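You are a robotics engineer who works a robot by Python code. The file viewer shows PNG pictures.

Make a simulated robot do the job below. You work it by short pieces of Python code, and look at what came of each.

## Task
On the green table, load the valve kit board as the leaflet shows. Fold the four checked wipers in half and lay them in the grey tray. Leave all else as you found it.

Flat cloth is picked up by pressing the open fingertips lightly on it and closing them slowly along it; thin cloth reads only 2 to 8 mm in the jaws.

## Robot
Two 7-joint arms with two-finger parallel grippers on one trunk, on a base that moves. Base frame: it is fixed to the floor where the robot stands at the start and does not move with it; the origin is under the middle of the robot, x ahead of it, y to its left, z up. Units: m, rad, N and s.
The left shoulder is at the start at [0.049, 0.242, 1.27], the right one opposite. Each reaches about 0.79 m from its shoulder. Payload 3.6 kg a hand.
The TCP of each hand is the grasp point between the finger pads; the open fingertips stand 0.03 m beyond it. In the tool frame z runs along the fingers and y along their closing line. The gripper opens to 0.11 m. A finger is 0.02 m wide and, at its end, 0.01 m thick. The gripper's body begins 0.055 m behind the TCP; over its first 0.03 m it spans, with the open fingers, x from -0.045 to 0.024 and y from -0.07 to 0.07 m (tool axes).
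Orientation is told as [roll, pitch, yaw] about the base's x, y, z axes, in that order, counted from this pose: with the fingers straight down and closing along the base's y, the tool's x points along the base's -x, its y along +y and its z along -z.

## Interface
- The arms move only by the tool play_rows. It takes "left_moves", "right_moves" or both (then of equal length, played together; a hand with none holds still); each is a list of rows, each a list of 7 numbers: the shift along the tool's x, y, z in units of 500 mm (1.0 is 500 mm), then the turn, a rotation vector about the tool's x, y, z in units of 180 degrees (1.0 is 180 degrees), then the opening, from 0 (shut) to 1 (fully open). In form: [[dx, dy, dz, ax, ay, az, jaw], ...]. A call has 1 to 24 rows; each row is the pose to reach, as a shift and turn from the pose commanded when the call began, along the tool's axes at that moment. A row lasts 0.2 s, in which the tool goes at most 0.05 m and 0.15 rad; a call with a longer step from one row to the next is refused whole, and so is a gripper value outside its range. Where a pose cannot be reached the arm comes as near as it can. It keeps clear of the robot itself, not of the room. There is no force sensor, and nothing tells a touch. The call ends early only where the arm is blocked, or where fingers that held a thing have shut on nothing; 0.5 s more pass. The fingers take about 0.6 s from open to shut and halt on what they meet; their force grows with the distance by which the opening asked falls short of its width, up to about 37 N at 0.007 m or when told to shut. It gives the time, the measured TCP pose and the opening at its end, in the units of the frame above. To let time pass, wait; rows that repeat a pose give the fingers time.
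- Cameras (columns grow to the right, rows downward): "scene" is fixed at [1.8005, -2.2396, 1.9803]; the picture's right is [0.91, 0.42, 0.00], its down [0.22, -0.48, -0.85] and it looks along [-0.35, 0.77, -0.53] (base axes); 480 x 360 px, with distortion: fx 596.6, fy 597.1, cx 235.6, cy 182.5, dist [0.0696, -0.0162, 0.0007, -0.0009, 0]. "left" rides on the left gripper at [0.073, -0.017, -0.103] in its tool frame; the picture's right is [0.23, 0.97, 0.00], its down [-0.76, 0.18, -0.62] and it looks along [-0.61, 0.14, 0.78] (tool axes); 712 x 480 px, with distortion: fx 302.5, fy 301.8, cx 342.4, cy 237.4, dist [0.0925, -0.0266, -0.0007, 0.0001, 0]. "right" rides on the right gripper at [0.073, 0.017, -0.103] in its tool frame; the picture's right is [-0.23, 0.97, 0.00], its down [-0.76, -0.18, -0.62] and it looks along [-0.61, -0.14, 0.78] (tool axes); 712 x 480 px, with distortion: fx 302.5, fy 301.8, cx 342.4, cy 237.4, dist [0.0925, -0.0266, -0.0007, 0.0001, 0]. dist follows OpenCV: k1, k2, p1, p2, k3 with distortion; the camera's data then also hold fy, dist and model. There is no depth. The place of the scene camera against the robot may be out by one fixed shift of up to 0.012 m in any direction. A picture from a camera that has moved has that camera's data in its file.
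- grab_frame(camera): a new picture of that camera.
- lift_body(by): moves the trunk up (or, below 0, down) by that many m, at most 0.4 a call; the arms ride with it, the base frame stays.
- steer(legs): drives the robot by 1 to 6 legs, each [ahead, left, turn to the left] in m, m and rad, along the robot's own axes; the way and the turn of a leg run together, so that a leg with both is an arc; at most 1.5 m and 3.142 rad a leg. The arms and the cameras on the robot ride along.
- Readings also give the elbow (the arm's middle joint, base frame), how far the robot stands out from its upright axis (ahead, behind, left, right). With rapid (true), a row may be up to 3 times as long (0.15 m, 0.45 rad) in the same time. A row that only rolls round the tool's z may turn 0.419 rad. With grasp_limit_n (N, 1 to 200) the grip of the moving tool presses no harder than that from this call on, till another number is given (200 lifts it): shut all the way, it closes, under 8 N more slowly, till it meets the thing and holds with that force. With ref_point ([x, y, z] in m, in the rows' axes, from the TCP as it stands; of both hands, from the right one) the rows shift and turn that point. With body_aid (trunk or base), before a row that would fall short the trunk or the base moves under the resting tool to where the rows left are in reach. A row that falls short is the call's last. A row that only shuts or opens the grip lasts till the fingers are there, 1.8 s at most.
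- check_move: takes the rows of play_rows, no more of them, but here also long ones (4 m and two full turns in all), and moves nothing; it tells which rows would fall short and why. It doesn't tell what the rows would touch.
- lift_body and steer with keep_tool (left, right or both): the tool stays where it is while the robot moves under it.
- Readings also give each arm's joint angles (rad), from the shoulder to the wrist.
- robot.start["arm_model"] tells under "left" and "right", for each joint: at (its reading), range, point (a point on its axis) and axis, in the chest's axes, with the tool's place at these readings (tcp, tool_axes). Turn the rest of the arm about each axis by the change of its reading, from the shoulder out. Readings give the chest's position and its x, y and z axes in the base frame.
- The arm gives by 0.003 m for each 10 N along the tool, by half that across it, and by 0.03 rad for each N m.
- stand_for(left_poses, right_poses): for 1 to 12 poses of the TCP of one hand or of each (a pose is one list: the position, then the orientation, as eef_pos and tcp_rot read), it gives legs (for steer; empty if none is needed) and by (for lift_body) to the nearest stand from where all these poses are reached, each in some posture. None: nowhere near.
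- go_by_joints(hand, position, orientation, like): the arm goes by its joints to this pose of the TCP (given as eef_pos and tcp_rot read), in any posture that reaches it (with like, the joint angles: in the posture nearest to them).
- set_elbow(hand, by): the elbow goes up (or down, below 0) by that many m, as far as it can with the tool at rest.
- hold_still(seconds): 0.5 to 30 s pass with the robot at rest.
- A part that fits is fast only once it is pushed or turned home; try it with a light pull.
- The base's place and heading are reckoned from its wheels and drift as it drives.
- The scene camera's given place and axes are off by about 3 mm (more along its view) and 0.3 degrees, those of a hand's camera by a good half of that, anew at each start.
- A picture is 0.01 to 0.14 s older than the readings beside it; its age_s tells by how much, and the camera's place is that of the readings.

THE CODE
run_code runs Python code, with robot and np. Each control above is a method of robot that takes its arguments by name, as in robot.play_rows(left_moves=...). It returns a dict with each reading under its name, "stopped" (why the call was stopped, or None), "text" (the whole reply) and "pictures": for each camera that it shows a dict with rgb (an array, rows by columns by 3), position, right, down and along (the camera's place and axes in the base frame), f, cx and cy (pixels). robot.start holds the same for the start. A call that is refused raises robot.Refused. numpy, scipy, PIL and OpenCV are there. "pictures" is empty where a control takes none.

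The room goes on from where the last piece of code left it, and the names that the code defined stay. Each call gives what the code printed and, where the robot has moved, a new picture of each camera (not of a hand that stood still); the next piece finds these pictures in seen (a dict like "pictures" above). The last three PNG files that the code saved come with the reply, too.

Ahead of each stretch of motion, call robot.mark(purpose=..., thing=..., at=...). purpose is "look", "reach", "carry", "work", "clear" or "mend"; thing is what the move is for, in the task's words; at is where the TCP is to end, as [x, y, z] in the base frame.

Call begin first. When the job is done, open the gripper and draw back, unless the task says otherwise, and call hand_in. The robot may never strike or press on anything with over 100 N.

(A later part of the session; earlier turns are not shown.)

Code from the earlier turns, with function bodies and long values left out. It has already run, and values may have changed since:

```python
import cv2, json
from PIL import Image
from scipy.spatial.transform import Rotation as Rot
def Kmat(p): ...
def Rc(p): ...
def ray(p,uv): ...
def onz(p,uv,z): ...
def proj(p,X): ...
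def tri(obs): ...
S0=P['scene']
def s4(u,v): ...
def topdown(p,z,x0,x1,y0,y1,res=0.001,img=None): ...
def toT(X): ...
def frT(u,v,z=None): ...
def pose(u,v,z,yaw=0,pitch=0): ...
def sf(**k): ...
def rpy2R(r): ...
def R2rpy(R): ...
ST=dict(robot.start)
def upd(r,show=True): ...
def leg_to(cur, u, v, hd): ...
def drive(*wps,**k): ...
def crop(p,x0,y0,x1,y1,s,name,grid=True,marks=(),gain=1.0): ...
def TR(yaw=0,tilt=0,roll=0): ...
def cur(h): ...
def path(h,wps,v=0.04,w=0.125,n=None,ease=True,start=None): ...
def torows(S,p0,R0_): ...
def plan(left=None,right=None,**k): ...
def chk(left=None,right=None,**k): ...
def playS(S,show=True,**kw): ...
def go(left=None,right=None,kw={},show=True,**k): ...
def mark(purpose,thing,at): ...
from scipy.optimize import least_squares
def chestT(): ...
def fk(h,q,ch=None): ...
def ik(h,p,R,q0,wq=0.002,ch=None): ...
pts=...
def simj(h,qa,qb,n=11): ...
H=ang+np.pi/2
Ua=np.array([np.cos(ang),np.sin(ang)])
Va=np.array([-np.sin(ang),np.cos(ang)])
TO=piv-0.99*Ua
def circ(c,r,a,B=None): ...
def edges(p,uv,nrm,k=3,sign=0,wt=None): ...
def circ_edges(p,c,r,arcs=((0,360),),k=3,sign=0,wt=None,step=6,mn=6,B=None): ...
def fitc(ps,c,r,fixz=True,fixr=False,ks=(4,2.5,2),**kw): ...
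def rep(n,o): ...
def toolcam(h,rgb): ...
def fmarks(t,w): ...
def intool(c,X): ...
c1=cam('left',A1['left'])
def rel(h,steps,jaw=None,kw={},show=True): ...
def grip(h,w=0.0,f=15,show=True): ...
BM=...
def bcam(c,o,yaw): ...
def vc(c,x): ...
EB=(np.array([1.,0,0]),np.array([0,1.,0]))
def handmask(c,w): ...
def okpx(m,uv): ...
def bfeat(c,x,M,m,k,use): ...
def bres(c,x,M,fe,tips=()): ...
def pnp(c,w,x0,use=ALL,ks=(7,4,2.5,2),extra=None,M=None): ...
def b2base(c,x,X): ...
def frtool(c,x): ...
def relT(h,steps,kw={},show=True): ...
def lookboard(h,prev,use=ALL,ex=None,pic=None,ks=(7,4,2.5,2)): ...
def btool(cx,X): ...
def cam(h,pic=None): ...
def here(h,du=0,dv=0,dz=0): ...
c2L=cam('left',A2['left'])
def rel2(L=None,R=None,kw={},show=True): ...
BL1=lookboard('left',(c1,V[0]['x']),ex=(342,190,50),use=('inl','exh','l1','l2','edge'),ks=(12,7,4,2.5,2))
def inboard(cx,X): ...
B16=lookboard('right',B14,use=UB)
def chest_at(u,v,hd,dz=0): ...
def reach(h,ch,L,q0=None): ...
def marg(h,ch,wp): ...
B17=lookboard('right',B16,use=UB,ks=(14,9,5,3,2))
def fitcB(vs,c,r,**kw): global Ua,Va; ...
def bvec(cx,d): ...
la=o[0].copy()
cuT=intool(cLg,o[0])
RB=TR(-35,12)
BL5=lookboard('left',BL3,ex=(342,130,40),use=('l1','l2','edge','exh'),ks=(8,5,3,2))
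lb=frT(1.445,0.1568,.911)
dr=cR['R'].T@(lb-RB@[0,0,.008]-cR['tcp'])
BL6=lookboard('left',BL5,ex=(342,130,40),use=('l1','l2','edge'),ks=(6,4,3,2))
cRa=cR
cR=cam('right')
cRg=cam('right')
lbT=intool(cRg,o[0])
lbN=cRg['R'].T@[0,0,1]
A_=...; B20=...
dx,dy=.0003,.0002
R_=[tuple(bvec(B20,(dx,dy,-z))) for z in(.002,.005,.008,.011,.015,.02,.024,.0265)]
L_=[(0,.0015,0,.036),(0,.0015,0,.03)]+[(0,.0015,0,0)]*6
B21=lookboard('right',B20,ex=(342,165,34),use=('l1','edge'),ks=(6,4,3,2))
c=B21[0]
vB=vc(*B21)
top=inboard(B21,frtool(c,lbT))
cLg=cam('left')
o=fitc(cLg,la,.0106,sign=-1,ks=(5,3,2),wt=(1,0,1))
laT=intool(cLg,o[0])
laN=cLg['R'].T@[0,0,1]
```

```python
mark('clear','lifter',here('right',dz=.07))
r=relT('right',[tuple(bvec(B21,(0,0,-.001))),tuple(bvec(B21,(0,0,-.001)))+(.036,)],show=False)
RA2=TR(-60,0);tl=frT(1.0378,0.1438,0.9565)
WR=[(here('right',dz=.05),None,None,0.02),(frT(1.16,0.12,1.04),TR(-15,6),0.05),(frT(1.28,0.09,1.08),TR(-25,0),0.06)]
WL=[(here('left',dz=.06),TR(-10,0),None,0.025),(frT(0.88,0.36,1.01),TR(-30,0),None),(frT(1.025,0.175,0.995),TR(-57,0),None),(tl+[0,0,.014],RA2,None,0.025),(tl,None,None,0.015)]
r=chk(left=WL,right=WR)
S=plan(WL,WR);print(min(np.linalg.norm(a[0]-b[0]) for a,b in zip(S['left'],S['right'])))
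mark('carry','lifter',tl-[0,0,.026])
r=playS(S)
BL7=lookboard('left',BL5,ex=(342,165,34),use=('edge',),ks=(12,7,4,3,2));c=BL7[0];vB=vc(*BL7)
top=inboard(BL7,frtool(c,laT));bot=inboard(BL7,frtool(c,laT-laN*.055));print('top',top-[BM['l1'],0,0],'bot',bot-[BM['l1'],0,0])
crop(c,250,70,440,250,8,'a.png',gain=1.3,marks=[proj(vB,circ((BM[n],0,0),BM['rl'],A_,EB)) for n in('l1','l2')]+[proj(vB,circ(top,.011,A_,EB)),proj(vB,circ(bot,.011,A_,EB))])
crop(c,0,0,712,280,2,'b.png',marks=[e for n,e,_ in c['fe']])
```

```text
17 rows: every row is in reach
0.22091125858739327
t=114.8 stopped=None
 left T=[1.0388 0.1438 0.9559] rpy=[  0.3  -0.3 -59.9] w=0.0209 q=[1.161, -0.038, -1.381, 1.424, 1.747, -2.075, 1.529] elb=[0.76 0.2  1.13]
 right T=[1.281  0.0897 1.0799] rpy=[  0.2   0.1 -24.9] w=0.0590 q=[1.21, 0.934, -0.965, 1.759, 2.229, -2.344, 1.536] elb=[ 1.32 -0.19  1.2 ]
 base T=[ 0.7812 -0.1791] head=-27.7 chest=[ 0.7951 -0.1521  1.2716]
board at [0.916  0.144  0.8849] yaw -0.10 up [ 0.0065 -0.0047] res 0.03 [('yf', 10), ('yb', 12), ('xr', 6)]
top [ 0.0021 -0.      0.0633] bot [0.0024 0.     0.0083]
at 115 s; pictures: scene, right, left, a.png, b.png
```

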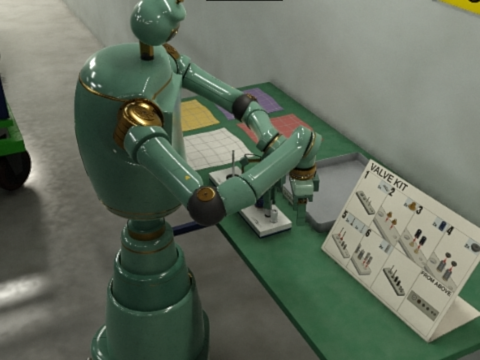

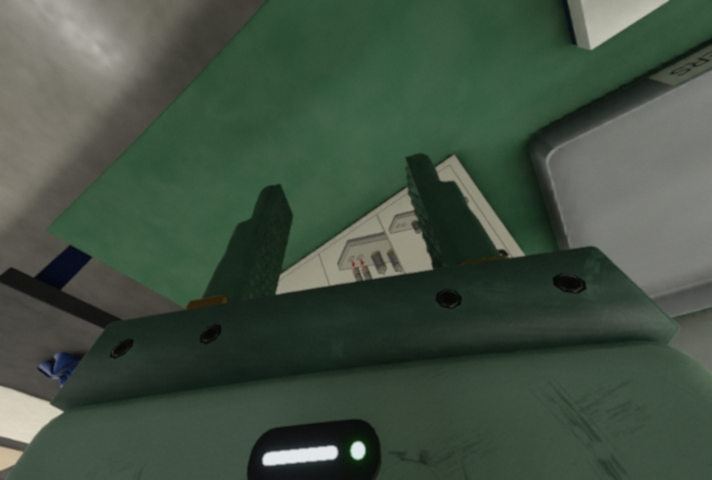

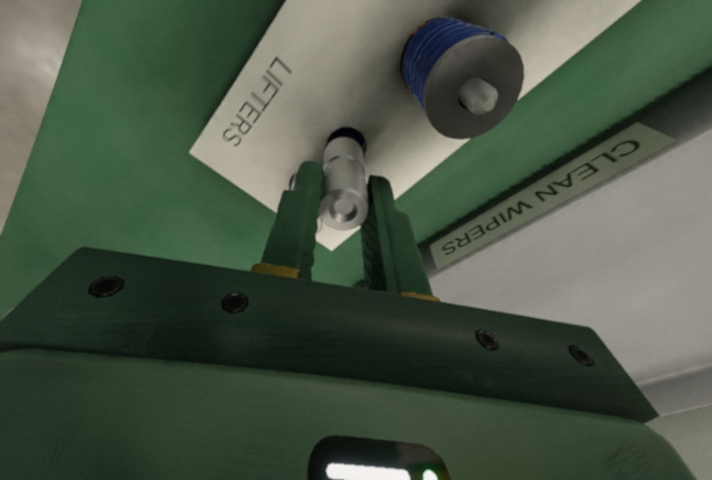

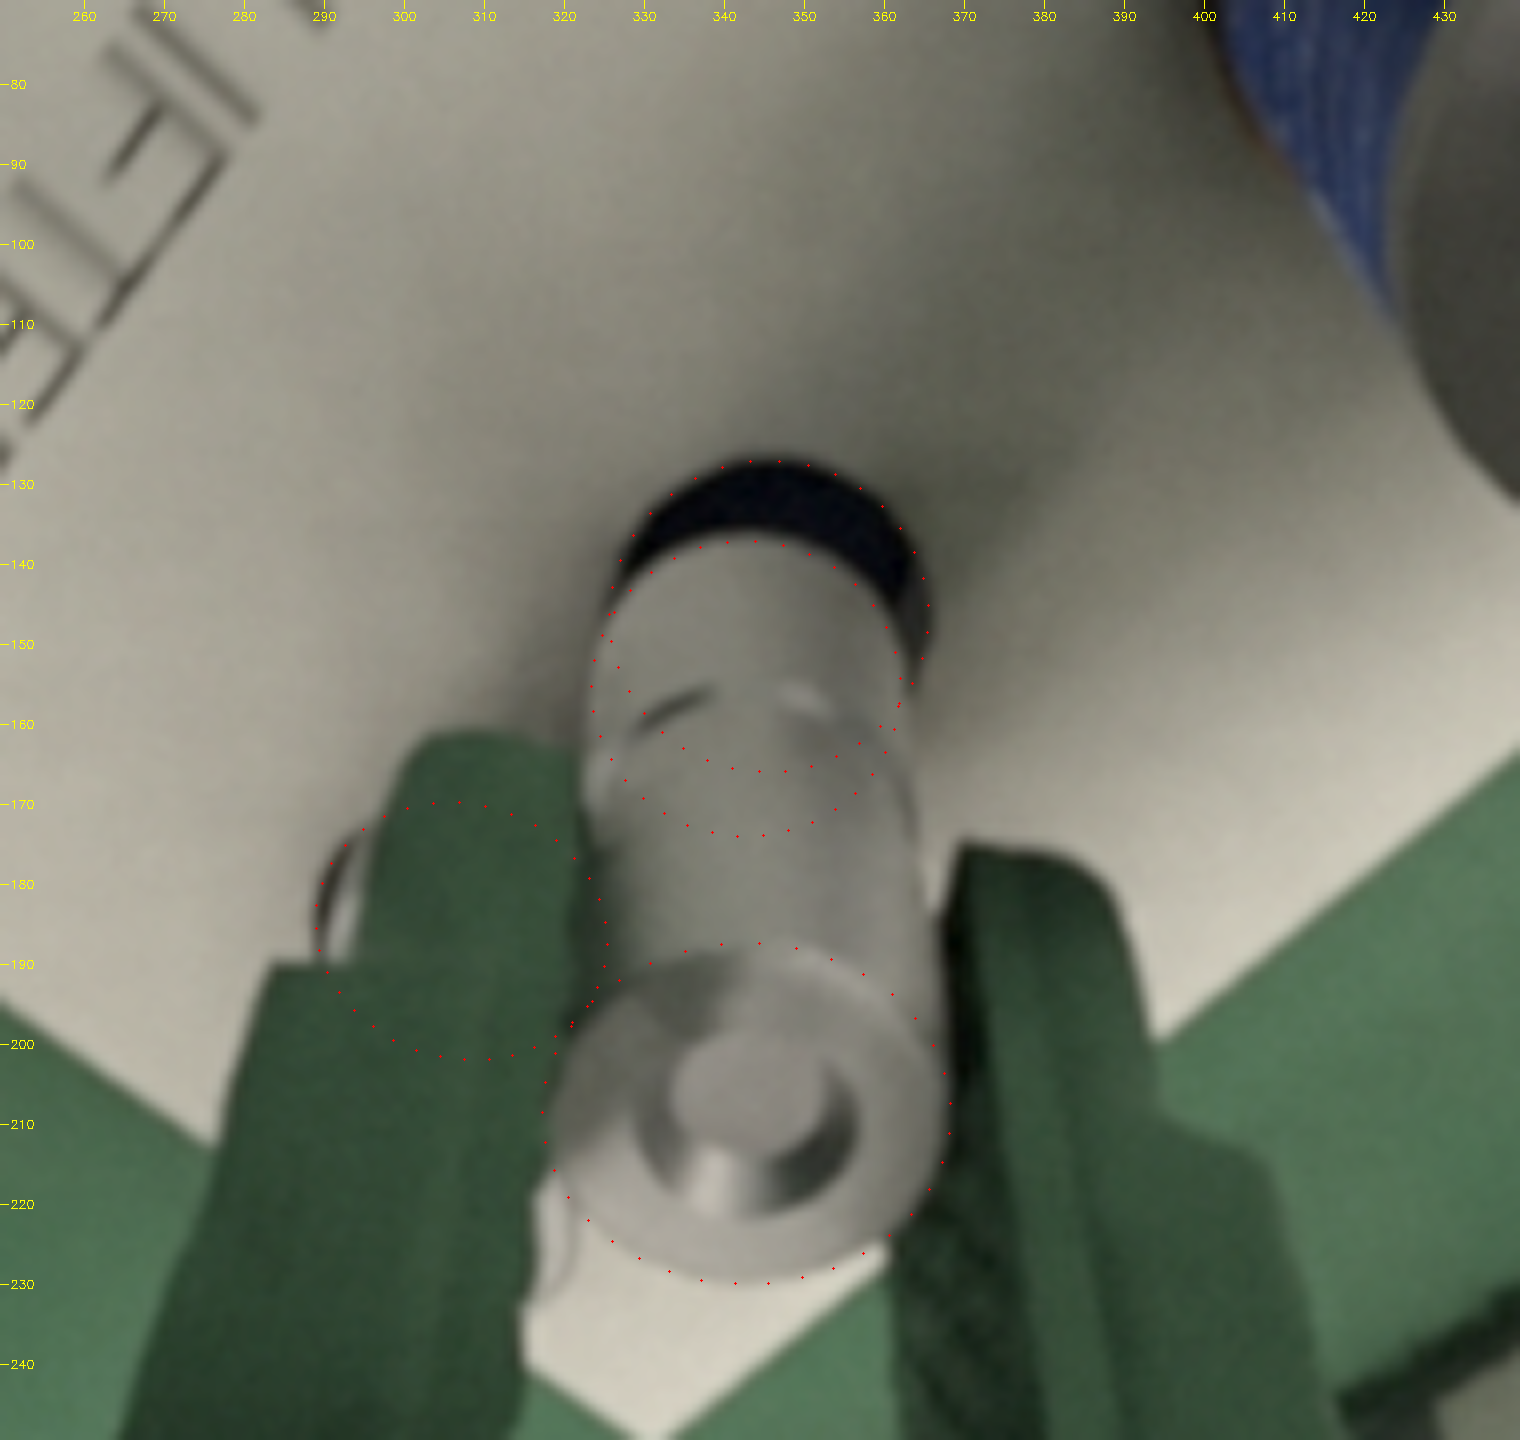

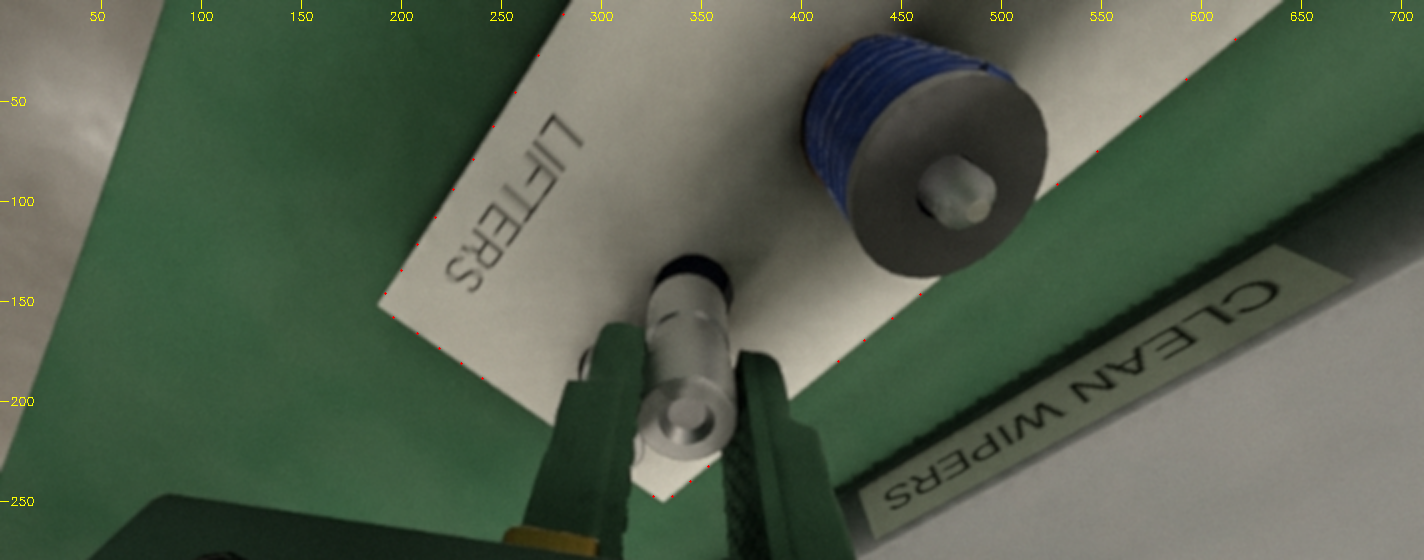

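```python
dx,dy=-.0018,.0006
r=relT('left',[tuple(bvec(BL7,(dx,dy,-z))) for z in(.001,.004,.007,.010,.014,.019,.024,.027)])
BL8=lookboard('left',BL7,ex=(342,165,34),use=('edge',),ks=(6,4,3,2));c=BL8[0];vB=vc(*BL8)
top=inboard(BL8,frtool(c,laT));print('top',top-[BM['l1'],0,0])
crop(c,250,100,440,260,7,'a.png',gain=1.3,marks=[proj(vB,circ((BM[n],0,0),BM['rl'],A_,EB)) for n in('l1',)]+[proj(vB,circ(top,.011,A_,EB))])
```

```text
t=116.6 stopped=None
 left T=[1.0367 0.1452 0.9311] rpy=[  0.2  -0.2 -59.9] w=0.0209 q=[1.114, -0.038, -1.391, 1.388, 1.67, -2.021, 1.466] elb=[0.75 0.2  1.12]
 right T=[1.2802 0.0894 1.0801] rpy=[  0.1   0.  -24.9] w=0.0590 q=[1.211, 0.934, -0.967, 1.761, 2.227, -2.344, 1.538] elb=[ 1.32 -0.19  1.2 ]
 base T=[ 0.7812 -0.1791] head=-27.7 chest=[ 0.7947 -0.1524  1.2717]
board at [0.9161 0.144  0.8855] yaw -0.16 up [ 0.006  -0.0045] res 0.04 [('yf', 10), ('yb', 9), ('xr', 5)]
top [0.0004 0.0014 0.0379]
at 117 s; pictures: scene, left, a.png
```

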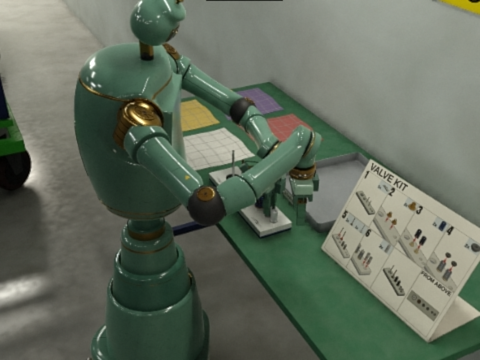

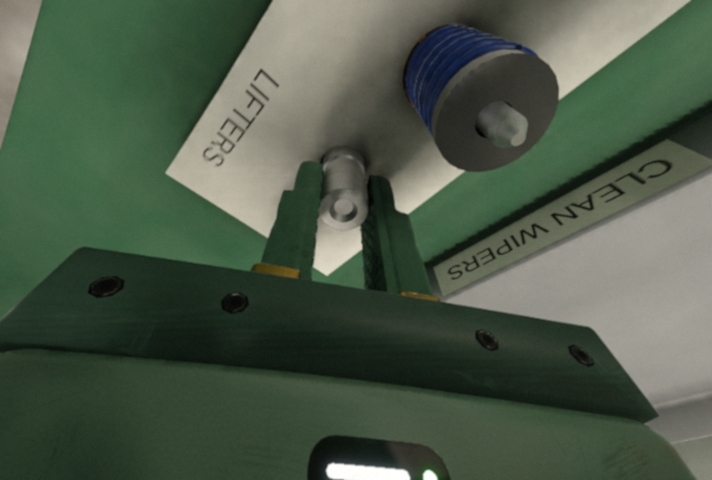

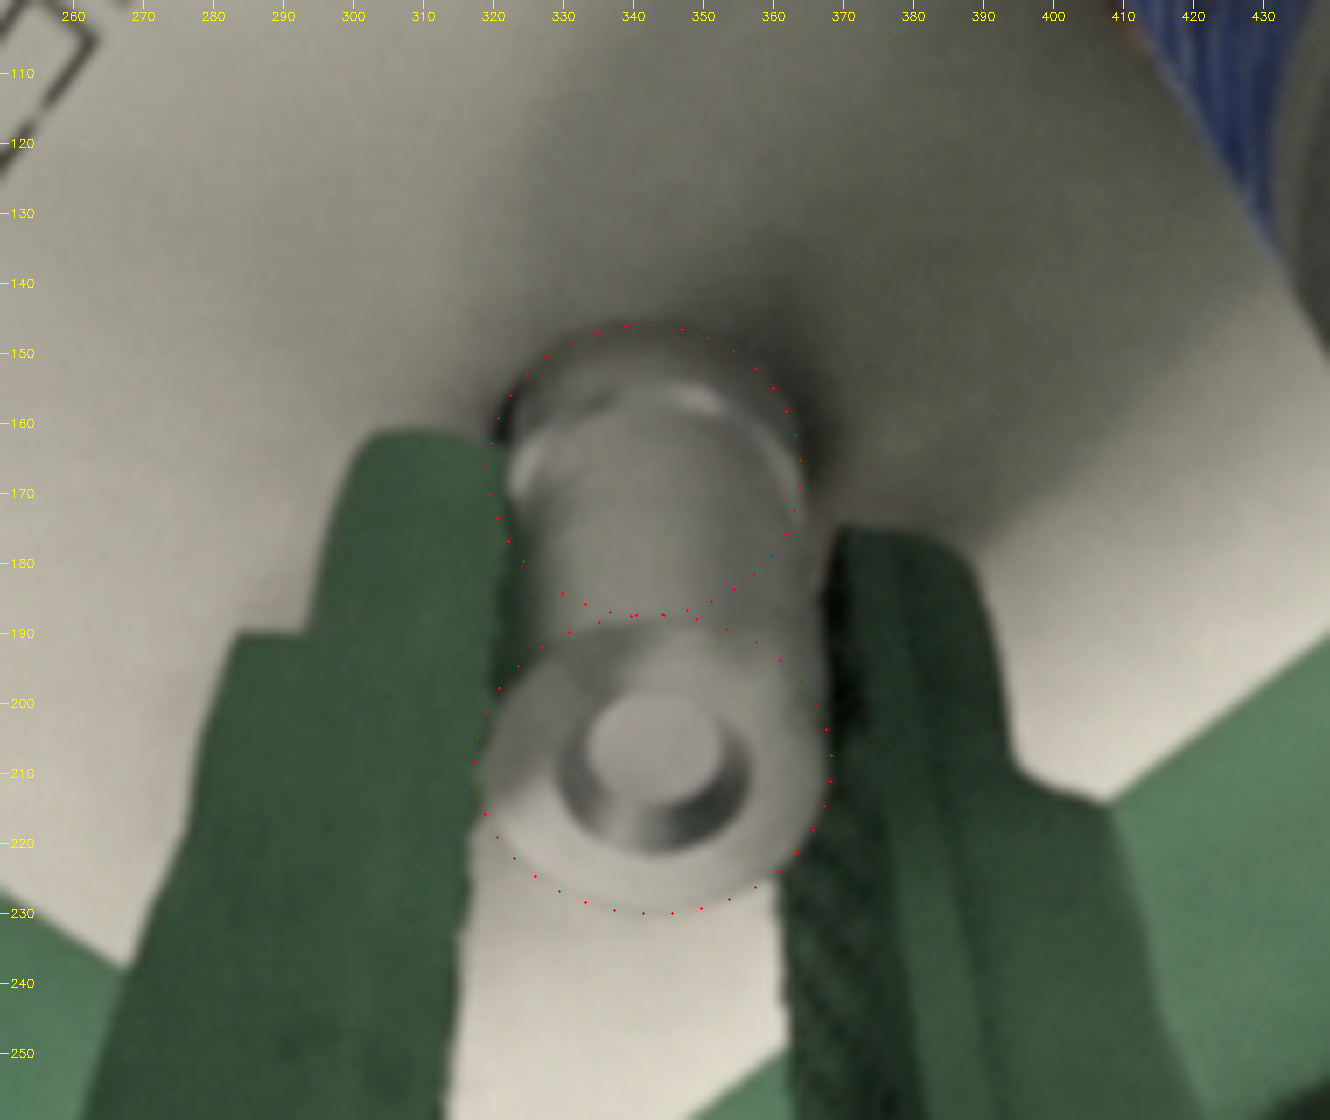

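```python
def body2T(fwd,left,z):
    b=ST['robot x, y, heading'];return np.array([b[0]+fwd*np.cos(b[2])-left*np.sin(b[2]),b[1]+fwd*np.sin(b[2])+left*np.cos(b[2]),z])
hd=np.degrees(ST['robot x, y, heading'][2]-H)
mark('clear','lifter',body2T(.42,.11,1.08))
r=grip('left',0.034,15,show=False)
WL=[(here('left',dz=.065),TR(-60,0),None,0.025),(frT(0.98,0.19,1.07),TR(-82,0),0.045),(body2T(.42,.11,1.08),TR(hd-90,0),None)]
WR=[(frT(1.22,0.11,1.08),TR(20,0),0.045),(body2T(.42,-.11,1.08),TR(hd+90,0),None)]
r=chk(left=WL,right=WR)
S=plan(WL,WR);print(min(np.linalg.norm(a[0]-b[0]) for a,b in zip(S['left'],S['right'])))
if 'every row is in reach' in r['text']:
    r=playS(S)
```

```text
14 rows: every row is in reach
0.21999999999999995
t=120.5 stopped=None
 left T=[0.8774 0.245  1.0787] rpy=[   0.    -0.5 -117.9] w=0.0443 q=[1.285, 0.51, -1.127, 1.925, 2.293, -2.449, 0.681] elb=[0.6  0.28 1.18]
 right T=[1.0735 0.142  1.0802] rpy=[-0.3  0.  62.2] w=0.0454 q=[1.311, 0.501, -1.155, 1.92, 2.286, -2.431, 0.681] elb=[ 1.26 -0.06  1.19]
 base T=[ 0.7812 -0.1791] head=-27.7 chest=[ 0.7948 -0.152   1.2711]
at 120 s; pictures: scene, right, left
```

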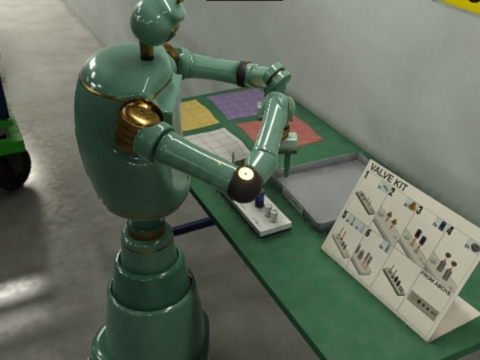

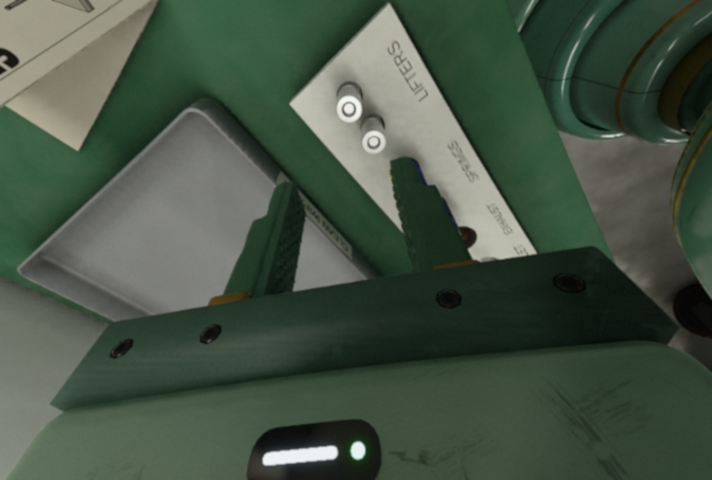

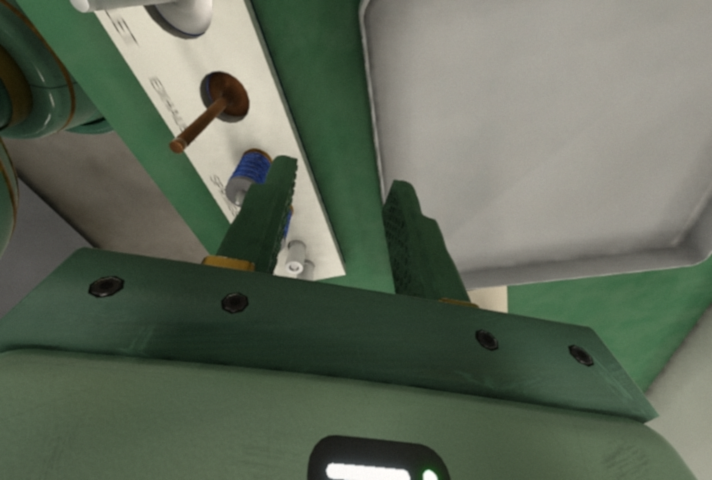

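```python
B22=lookboard('right',B17,use=('edge',),ks=(14,9,5,3,2));vB=vc(*B22);cR=B22[0]
for n,uv in(('l2',(348,110)),('l1',(373,141))):
    for z in(.036,.038,.040):
        o=fitcB(vB,onz(vB,uv,z),.0106,sign=0,ks=(2,1.5));print(n,o[0]-[BM[n],0,0],round(o[1]*2000,1))
BL9=lookboard('left',BL5,use=('edge','exh'),ks=(14,9,5,3,2));vL=vc(*BL9);cL=BL9[0]
for z in(.104,.108,.112): print('Cu top',onz(vL,(176.5,147),z)-[BM['exh'],0,0],'St top',onz(vL,(80,5),z)-[BM['inl'],0,0])
print('tray rim R',[toT(onz(cR,uv,.895)) for uv in((205,101),(21,271),(120,170),(290,190))])
print('tray rim L',[toT(onz(cL,uv,.897)) for uv in((364,10),(383,190),(470,284),(695,263))])
print('leaflet foot',toT(onz(cR,(80,150),.857)),toT(onz(cR,(158,0),.857)),toT(onz(cR,(3,106),.857)))
Image.fromarray(np.hstack([crop(cL,40,0,380,290,3,None,gain=1.2),crop(cR,270,0,560,290,3,None,gain=1.2)])).save('a.png')
# scene camera refit on points known from the hand cameras (start picture)
K=[((1.4475,0.1588,0.911),(1403,1146)),((1.4728,0.0845,0.869),(1327,1256)),((1.240,0.146,0.982),(1229,901)),((1.240,0.146,0.860),(1218,1035)),((0.679,0.434,0.983),(1168,496)),((0.679,0.434,0.862),(1161,612)),((0.751,0.568,0.871),(1323,606)),((0.759,0.476,0.913),(1246,591)),
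   ((0.919+BM['xr'],0.1425+BM['yf']-.001,0.883),(1043,929)),((0.919+BM['xr'],0.1425+BM['yb']-.001,0.883),(1166,890)),((0.919+BM['xl'],0.1425+BM['yf']+.001,0.883),(836,694)),((0.919+BM['xl'],0.1425+BM['yb']+.001,0.883),(949,664)),((0.919+BM['inl'],0.143,0.883),(933,710)),((1.375,0.160,0.876),(1342,1121))]
def scam(x,base=S0):
    R=Rc(S0)@Rot.from_rotvec(x[:3]).as_matrix();return dict(base,position=S0['position']+x[3:],right=R[0],down=R[1],along=R[2])
XW=np.array([frT(*k[0]) for k in K]);UV=np.array([s4(*k[1]) for k in K])
s=least_squares(lambda x:np.r_[(proj(scam(x),XW)-UV).ravel()/.4,x[:3]/.03,x[3:]/.04],np.zeros(6),x_scale=1e-2);SX=s.x;print(SX,np.abs(s.fun[:-6]*.4).round(1))
SC=scam(SX)
CL={}
for n,ks in(('yellow','y'),('white','w'),('purple','p'),('red','r')):
    CL[n]=np.array([toT(onz(SC,s4(*pts[ks+str(i)]),.859))[:2] for i in(1,2,3,4)]);print(n,CL[n].round(3).tolist(),CL[n].mean(0))
for z in(1.12,1.13,1.14,1.15): print('leaf top',toT(onz(SC,s4(1482,638),z)))
print('leaf bottom',toT(onz(SC,s4(1286,993),.857)),'table corner',toT(onz(SC,s4(517,438),.857)),'leg',toT(onz(SC,s4(625,1062),0)))
```

```text
board at [0.9155 0.1415 0.8829] yaw -1.17 up [0.0128 0.0115] res 0.04 [('yf', 31), ('yb', 19), ('xr', 15)]
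l2 [-0.0014  0.0009  0.036 ] 20.7
l2 [-0.001   0.0005  0.038 ] 20.6
l2 [-0.0005  0.0001  0.04  ] 20.4
l1 [-0.0012  0.0013  0.036 ] 20.5
l1 [-0.0005  0.001   0.038 ] 20.4
l1 [0.0002 0.0006 0.04  ] 20.2
board at [0.9197 0.1396 0.8805] yaw 0.08 up [0.0005 0.008 ] res 0.04 [('exh', 34), ('yf', 14), ('yb', 30)]
Cu top [ 0.0022 -0.0025  0.104 ] St top [ 0.0004 -0.0041  0.104 ]
Cu top [0.0012 0.     0.108 ] St top [ 0.0008 -0.0015  0.108 ]
Cu top [0.0001 0.0025 0.112 ] St top [0.0012 0.0011 0.112 ]
tray rim R [array([1.1515, 0.236 , 0.895 ]), array([1.1799, 0.5887, 0.895 ]), array([1.168 , 0.3579, 0.895 ]), array([1.0432, 0.2451, 0.895 ])]
tray rim L [array([0.8249, 0.2741, 0.897 ]), array([0.9751, 0.263 , 0.897 ]), array([1.1486, 0.3502, 0.897 ]), array([1.1715, 0.6015, 0.897 ])]
leaflet foot [1.2102 0.401  0.857 ] [1.2211 0.2163 0.857 ] [1.2747 0.4091 0.857 ]
[-0.008   0.0069 -0.0196  0.0369 -0.0032 -0.0174] [0.8 0.6 0.  0.1 0.7 1.3 0.9 0.7 0.2 0.  0.3 0.3 0.5 0.  0.1 0.1 0.3 0.5 1.5 0.8 0.  0.4 0.3 0.2 0.3 0.4 0.8 0.2]
Traceback (most recent call last):
  File "code64", line 22, in <module>
    CL[n]=np.array([toT(onz(SC,s4(*pts[ks+str(i)]),.859))[:2] for i in(1,2,3,4)]);print(n,CL[n].round(3).tolist(),CL[n].mean(0))
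                                   ~~~^^^^^^^^^^^
IndexError: only integers, slices (`:`), ellipsis (`...`), numpy.newaxis (`None`) and integer or boolean arrays are valid indices
at 120 s; pictures: a.png
```

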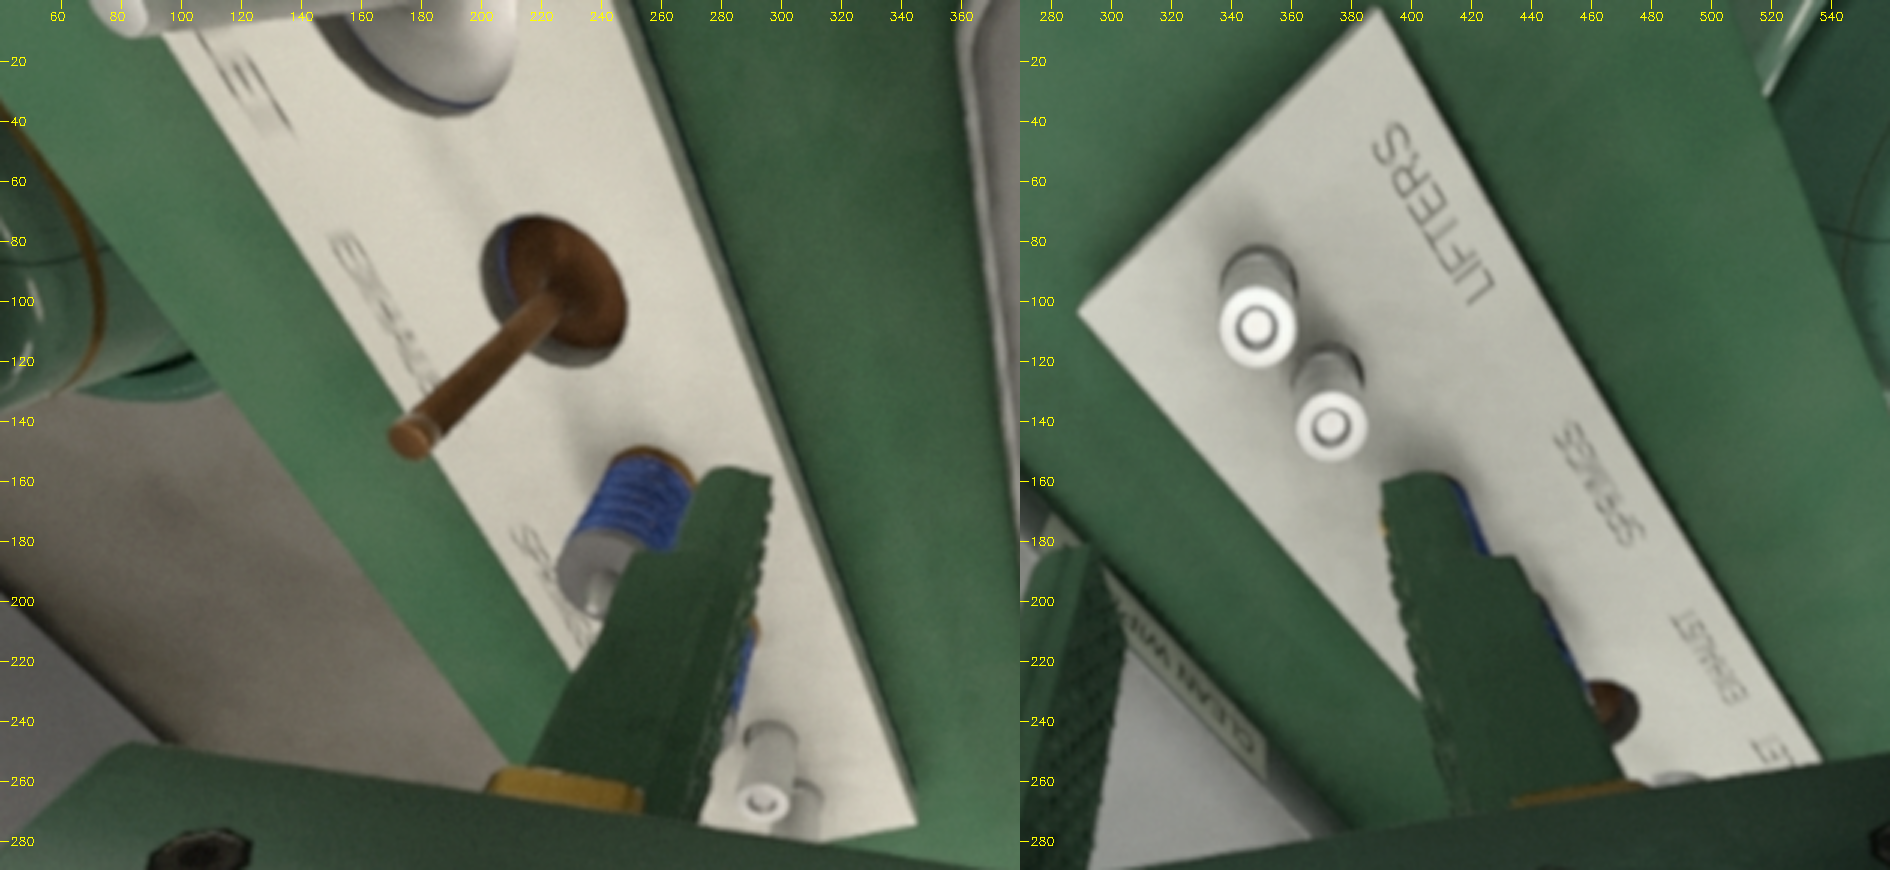

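```python
PX={'y':[(557,440),(783,398),(880,489),(642,542)],'p':[(828,388),(1033,351),(1135,435),(912,480)],'w':[(657,565),(898,510),(1020,623),(762,686)],'r':[(947,497),(1172,455),(1295,558),(1053,609)]}
for n in('yellow','white','purple','red'):
    CL[n]=np.array([toT(onz(SC,s4(*q),.859))[:2] for q in PX[n[0]]]);print(n,CL[n].round(3).tolist(),CL[n].mean(0))
for z in(1.12,1.13,1.14,1.15): print('leaf top',toT(onz(SC,s4(1482,638),z)))
print('leaf bottom',toT(onz(SC,s4(1286,993),.857)),'table corner',toT(onz(SC,s4(517,438),.857)),'leg',toT(onz(SC,s4(625,1062),0)))
X,e=tri([(cR,(21,271)),(cL,(712,258)),(SC,s4(1480,640))]) if 0 else (0,0)
X,e=tri([(cR,(205,99)),(BL1[0],(33,187)),(B16[0],(223,236)),(SC,s4(1278,900))]);print('front right rim',toT(X),e)
X,e=tri([(c2L,(456,67)),(c1,(398,254)),(B17[0],(589,179)),(SC,s4(1088,690))]);print('front left rim',toT(X),e)
t1=topdown(cR,.905,1.15,1.75,-0.95,-0.3,0.001)
def tdT(p,z,u0,u1,v0,v1,res=0.001,grid=0.05):
    us=np.arange(u0,u1,res);vs_=np.arange(v1,v0,-res);U,V_=np.meshgrid(us,vs_)
    W=np.c_[TO[0]+Ua[0]*U.ravel()+Va[0]*V_.ravel(),TO[1]+Ua[1]*U.ravel()+Va[1]*V_.ravel(),np.full(U.size,z)]
    Xc=(W-np.array(p['position']))@Rc(p).T
    x=Xc[:,0]/Xc[:,2];y=Xc[:,1]/Xc[:,2];r2=x*x+y*y;k1,k2,p1,p2,k3=p['dist'];f=1+k1*r2+k2*r2*r2
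    u=(x*f+2*p1*x*y+p2*(r2+2*x*x))*p['f']+p['cx'];v=(y*f+p1*(r2+2*y*y)+2*p2*x*y)*p.get('fy',p['f'])+p['cy']
    bad=(Xc[:,2]<=0)|(r2>2.6);u[bad]=-10;v[bad]=-10
    t=cv2.remap(p['rgb'],u.reshape(U.shape).astype('f4'),v.reshape(U.shape).astype('f4'),cv2.INTER_CUBIC)
    if grid:
        ov=t.copy()
        for a in np.arange(np.ceil(u0/grid-1e-6)*grid,u1,grid):
            c_=int(round((a-u0)/res));cv2.line(ov,(c_,0),(c_,t.shape[0]),(0,255,255),1)
        for a in np.arange(np.ceil(v0/grid-1e-6)*grid,v1,grid):
            r_=int(round((v1-a)/res));cv2.line(ov,(0,r_),(t.shape[1],r_),(0,255,255),1)
        t=cv2.addWeighted(ov,.35,t,.65,0)
        for a in np.arange(np.ceil(u0/grid-1e-6)*grid,u1,grid): cv2.putText(t,'%.2f'%a,(int((a-u0)/res)+2,12),0,.4,(255,255,0),1)
        for a in np.arange(np.ceil(v0/grid-1e-6)*grid,v1,grid): cv2.putText(t,'%.2f'%a,(2,int((v1-a)/res)-3),0,.4,(255,255,0),1)
    return t
Image.fromarray(np.hstack([tdT(p_,X[2],.75,1.3,.15,.7) for p_ in(cL,cR,c2L)])).save('a.png')
```

```text
yellow [[0.064, 0.041], [0.065, 0.306], [0.322, 0.307], [0.329, 0.04]] [0.195  0.1737]
white [[0.382, 0.036], [0.374, 0.303], [0.638, 0.305], [0.641, 0.04]] [0.5087 0.171 ]
purple [[0.061, 0.364], [0.065, 0.626], [0.32, 0.617], [0.316, 0.347]] [0.1906 0.4883]
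red [[0.368, 0.362], [0.381, 0.627], [0.639, 0.614], [0.628, 0.346]] [0.504  0.4874]
leaf top [1.2095 0.3682 1.12  ]
leaf top [1.2232 0.3562 1.13  ]
leaf top [1.237  0.3441 1.14  ]
leaf top [1.2508 0.3321 1.15  ]
leaf bottom [1.2206 0.221  0.857 ] table corner [0.0372 0.0048 0.857 ] leg [0.0832 0.0571 0.    ]
front right rim [1.1552 0.2492 0.8911] [0.0116, 0.0073, 0.0034, 0.0035]
front left rim [0.8214 0.2727 0.8952] [0.0027, 0.0045, 0.0054, 0.0029]
at 120 s; pictures: a.png
```

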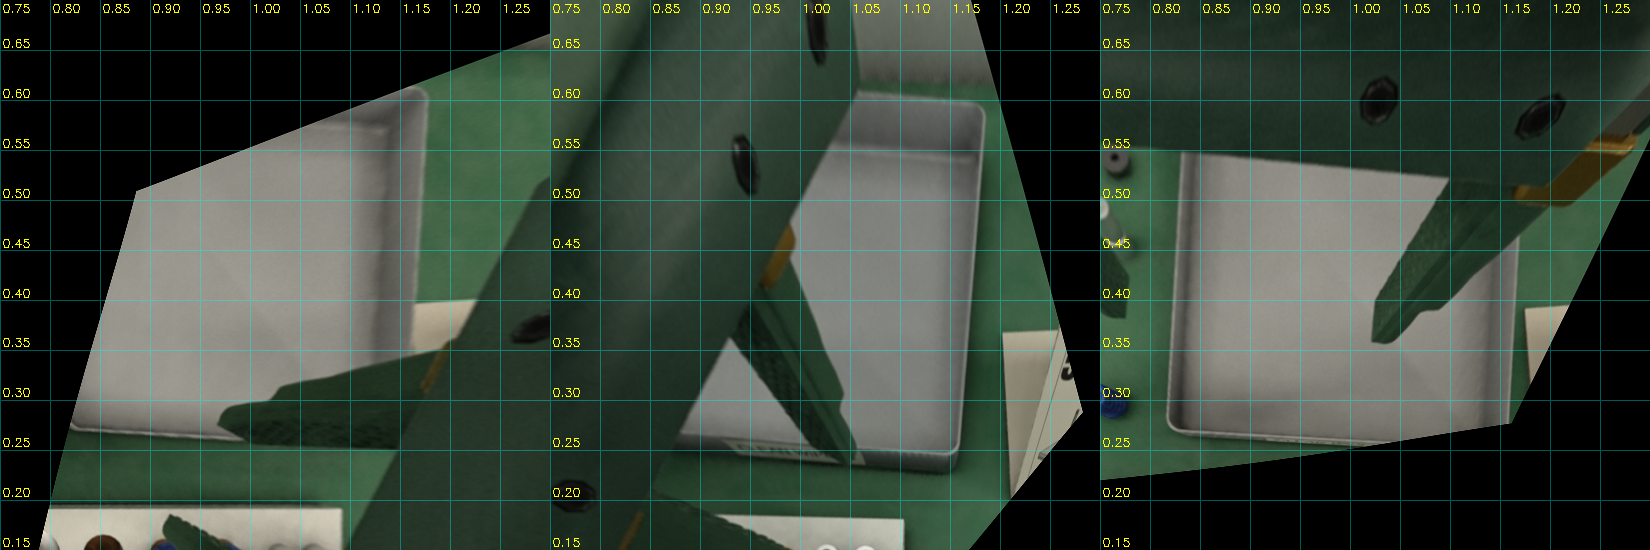

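```python
mark('reach','checked wiper',frT(0.40,0.17,1.08))
r=drive((0.508,-0.25,0))
cL=cam('left');cR=cam('right')
Image.fromarray(np.hstack([tdT(p_,.859,.30,.72,-.02,.42,.0005) for p_ in(cL,cR)])).save('a.png')
```

```text
legs [[-0.136, 0.251, 0.483]]
t=123.0 stopped=None
 left T=[0.3873 0.165  1.0787] rpy=[ -0.1  -0.5 -88.9] w=0.0443 q=[1.286, 0.508, -1.129, 1.925, 2.293, -2.449, 0.684] elb=[0.13 0.06 1.18]
 right T=[0.6089 0.1692 1.0801] rpy=[-0.3  0.  90.9] w=0.0454 q=[1.309, 0.503, -1.154, 1.92, 2.286, -2.431, 0.681] elb=[0.87 0.08 1.18]
 base T=[ 0.507 -0.251] head=1.0 chest=[ 0.5064 -0.2227  1.271 ]
at 123 s; pictures: scene, right, left, a.png
```

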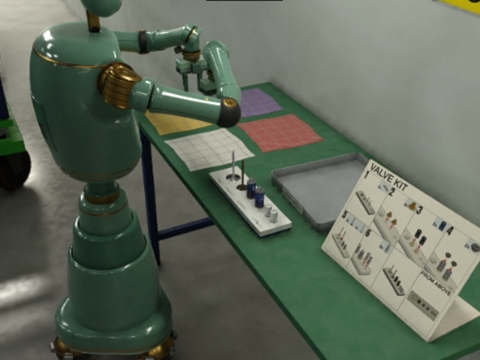

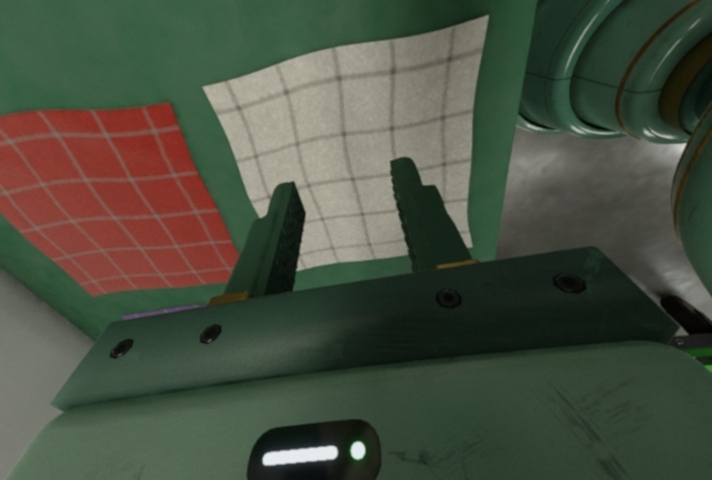

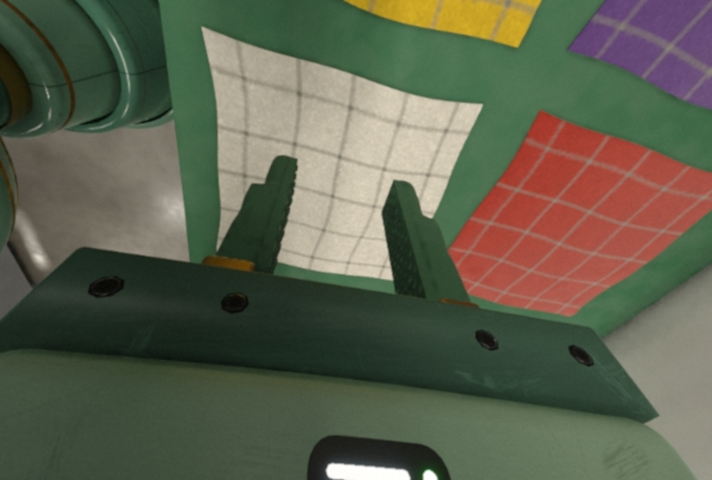

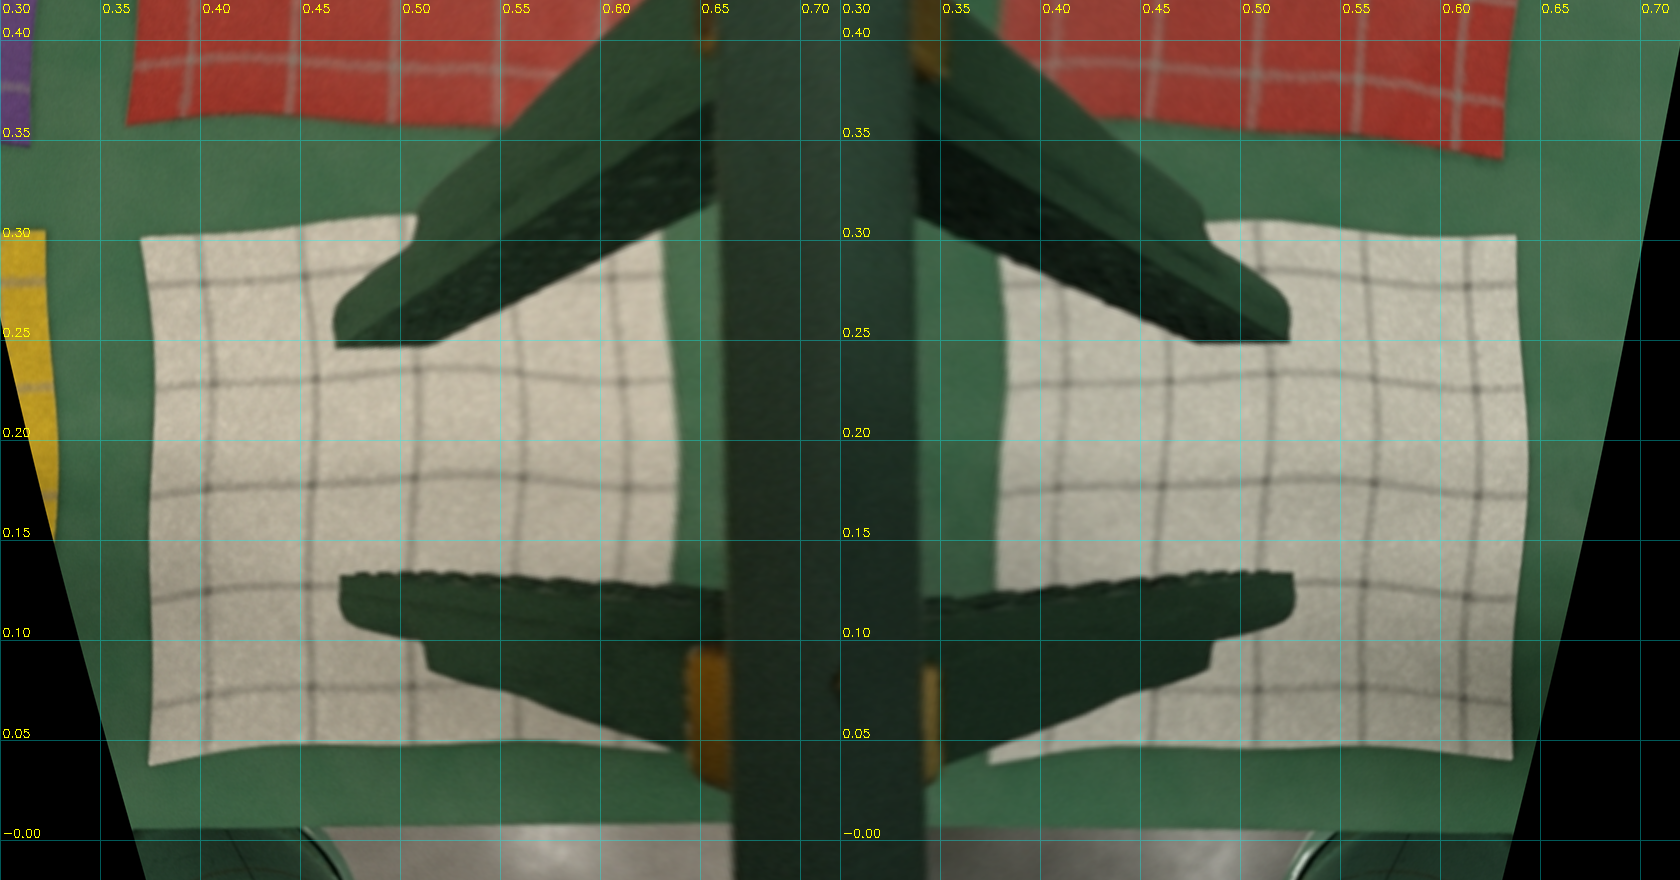

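```python
hiL,hiR=cL,cR
tl=frT(0.410,0.176,0.912);tr=frT(0.612,0.173,0.912)
mark('reach','checked wiper',tl-[0,0,.025])
r=go(left=[(tl+[0,0,.05],TR(-90,0),0.045),(tl,None,None,0.025)],right=[(tr+[0,0,.05],TR(90,0),0.045),(tr,None,None,0.025)])
loL=cam('left');loR=cam('right')
Image.fromarray(np.hstack([tdT(p_,.859,.30,.72,-.02,.42,.0005) for p_ in(loL,loR)])).save('a.png')
```

```text
t=124.6 stopped=None
 left T=[0.41   0.1765 0.9123] rpy=[  0.   -0.2 -90.2] w=0.0443 q=[0.805, 0.332, -0.988, 1.689, 1.616, -2.283, 0.251] elb=[0.18 0.   1.05]
 right T=[0.6121 0.1728 0.9119] rpy=[-0.2  0.2 90.2] w=0.0454 q=[0.801, 0.414, -1.005, 1.754, 1.632, -2.251, 0.274] elb=[0.85 0.01 1.06]
 base T=[ 0.5073 -0.2509] head=1.0 chest=[ 0.506  -0.2228  1.2711]
at 125 s; pictures: scene, right, left, a.png
```

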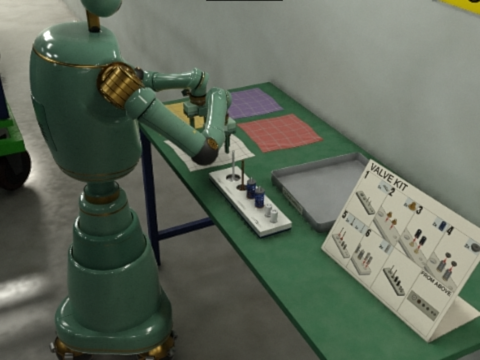

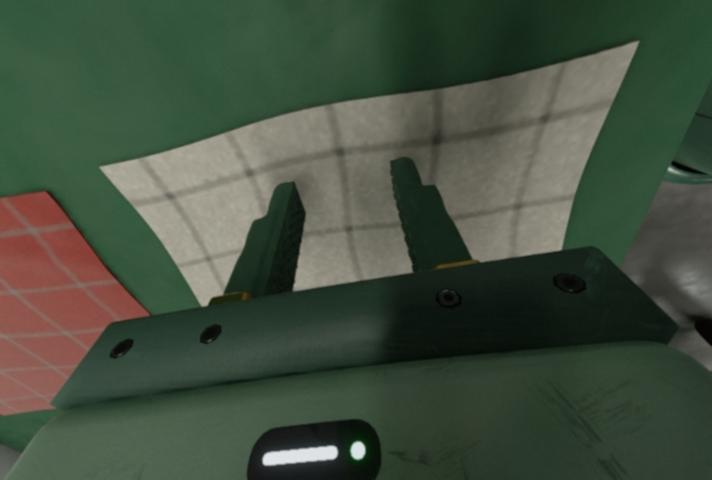

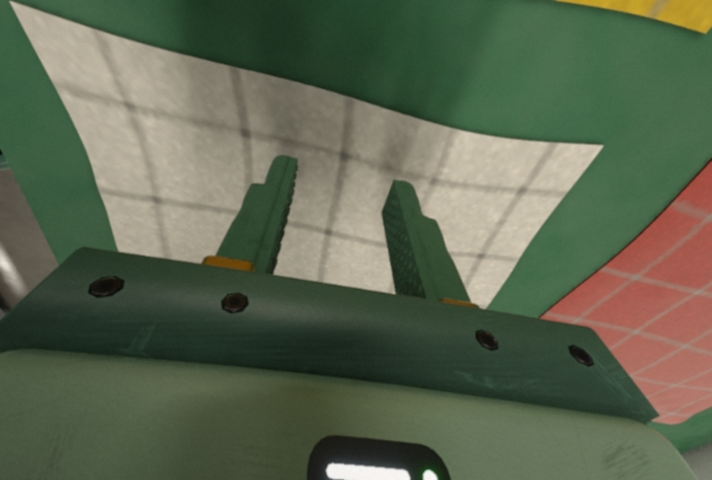

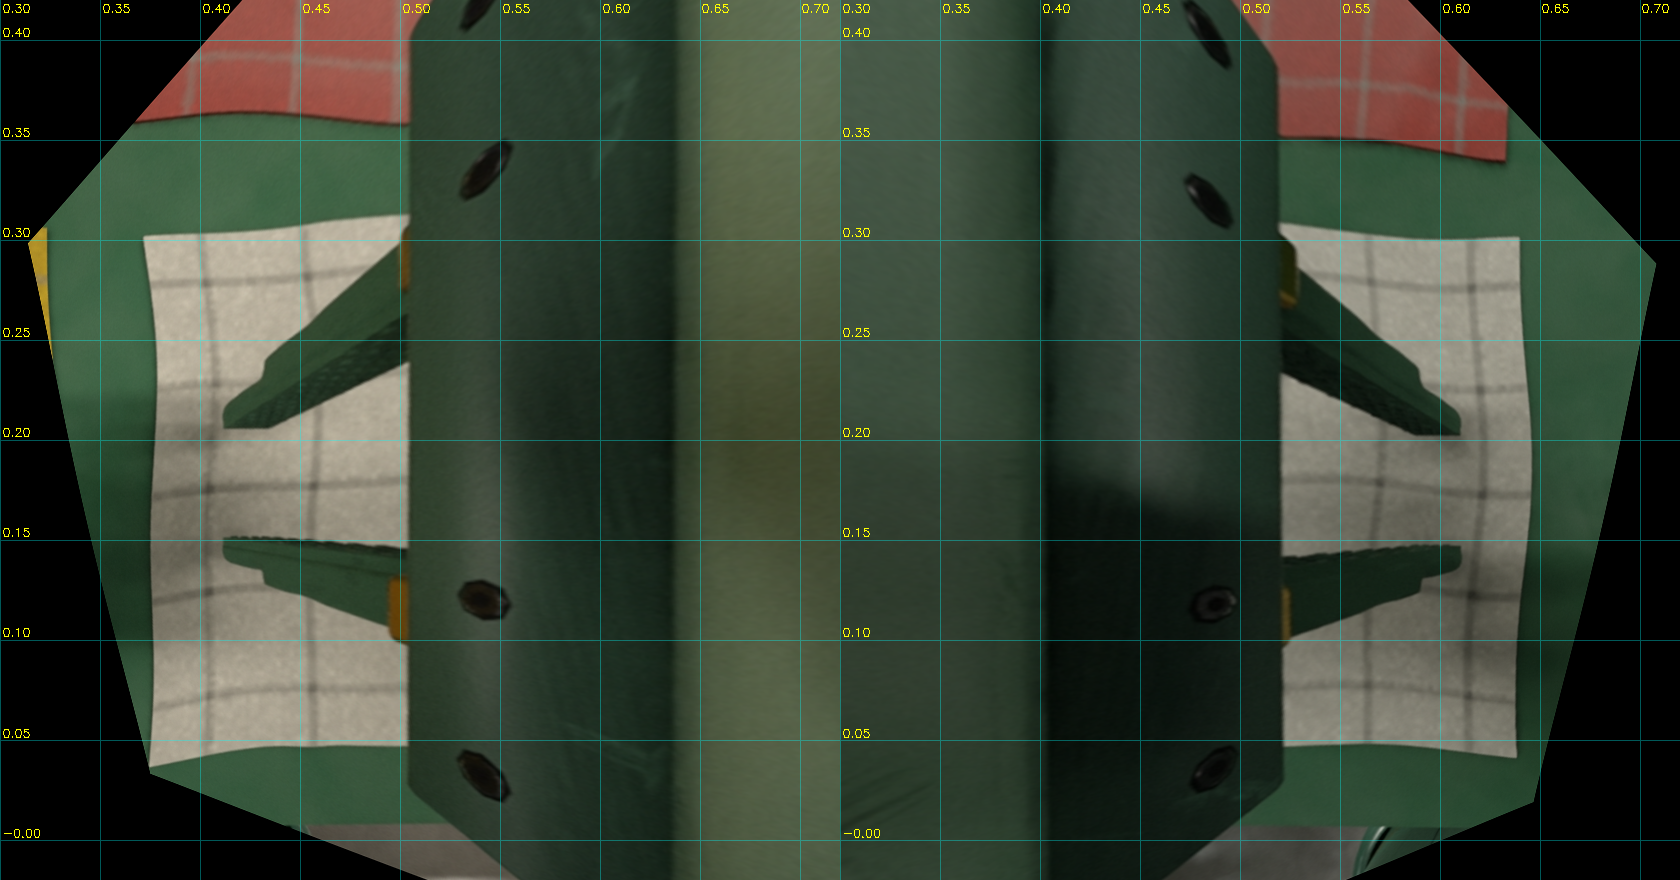

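```python
for a,b,prs in((hiL,loL,[((201.5,27),(9,1)),((483,104),(603,145.5))]),(hiR,loR,[((203,87),(100,167)),((489,14.5),(640,41))])):
    XX=[]
    for u1,u2 in prs:
        X,e=tri([(a,u1),(b,u2)]);print(toT(X),e)
    for z in(.856,.859,.862):
        print(z,[round(float(np.linalg.norm(onz(c_,prs[0][i],z)-onz(c_,prs[1][i],z))),4) for i,c_ in enumerate((a,b))])
```

```text
[0.3741 0.0386 0.8614] [0.0001, 0.0001]
[0.3707 0.3011 0.86  ] [0.0008, 0.0008]
0.856 [0.2663, 0.2705]
0.859 [0.2639, 0.2654]
0.862 [0.2614, 0.2602]
[0.6376 0.3032 0.8565] [0.0009, 0.0009]
[0.6359 0.0381 0.855 ] [0.0007, 0.0007]
0.856 [0.2644, 0.2653]
0.859 [0.262, 0.2603]
0.862 [0.2595, 0.2553]
at 125 s; pictures: none, as the robot has not moved
```

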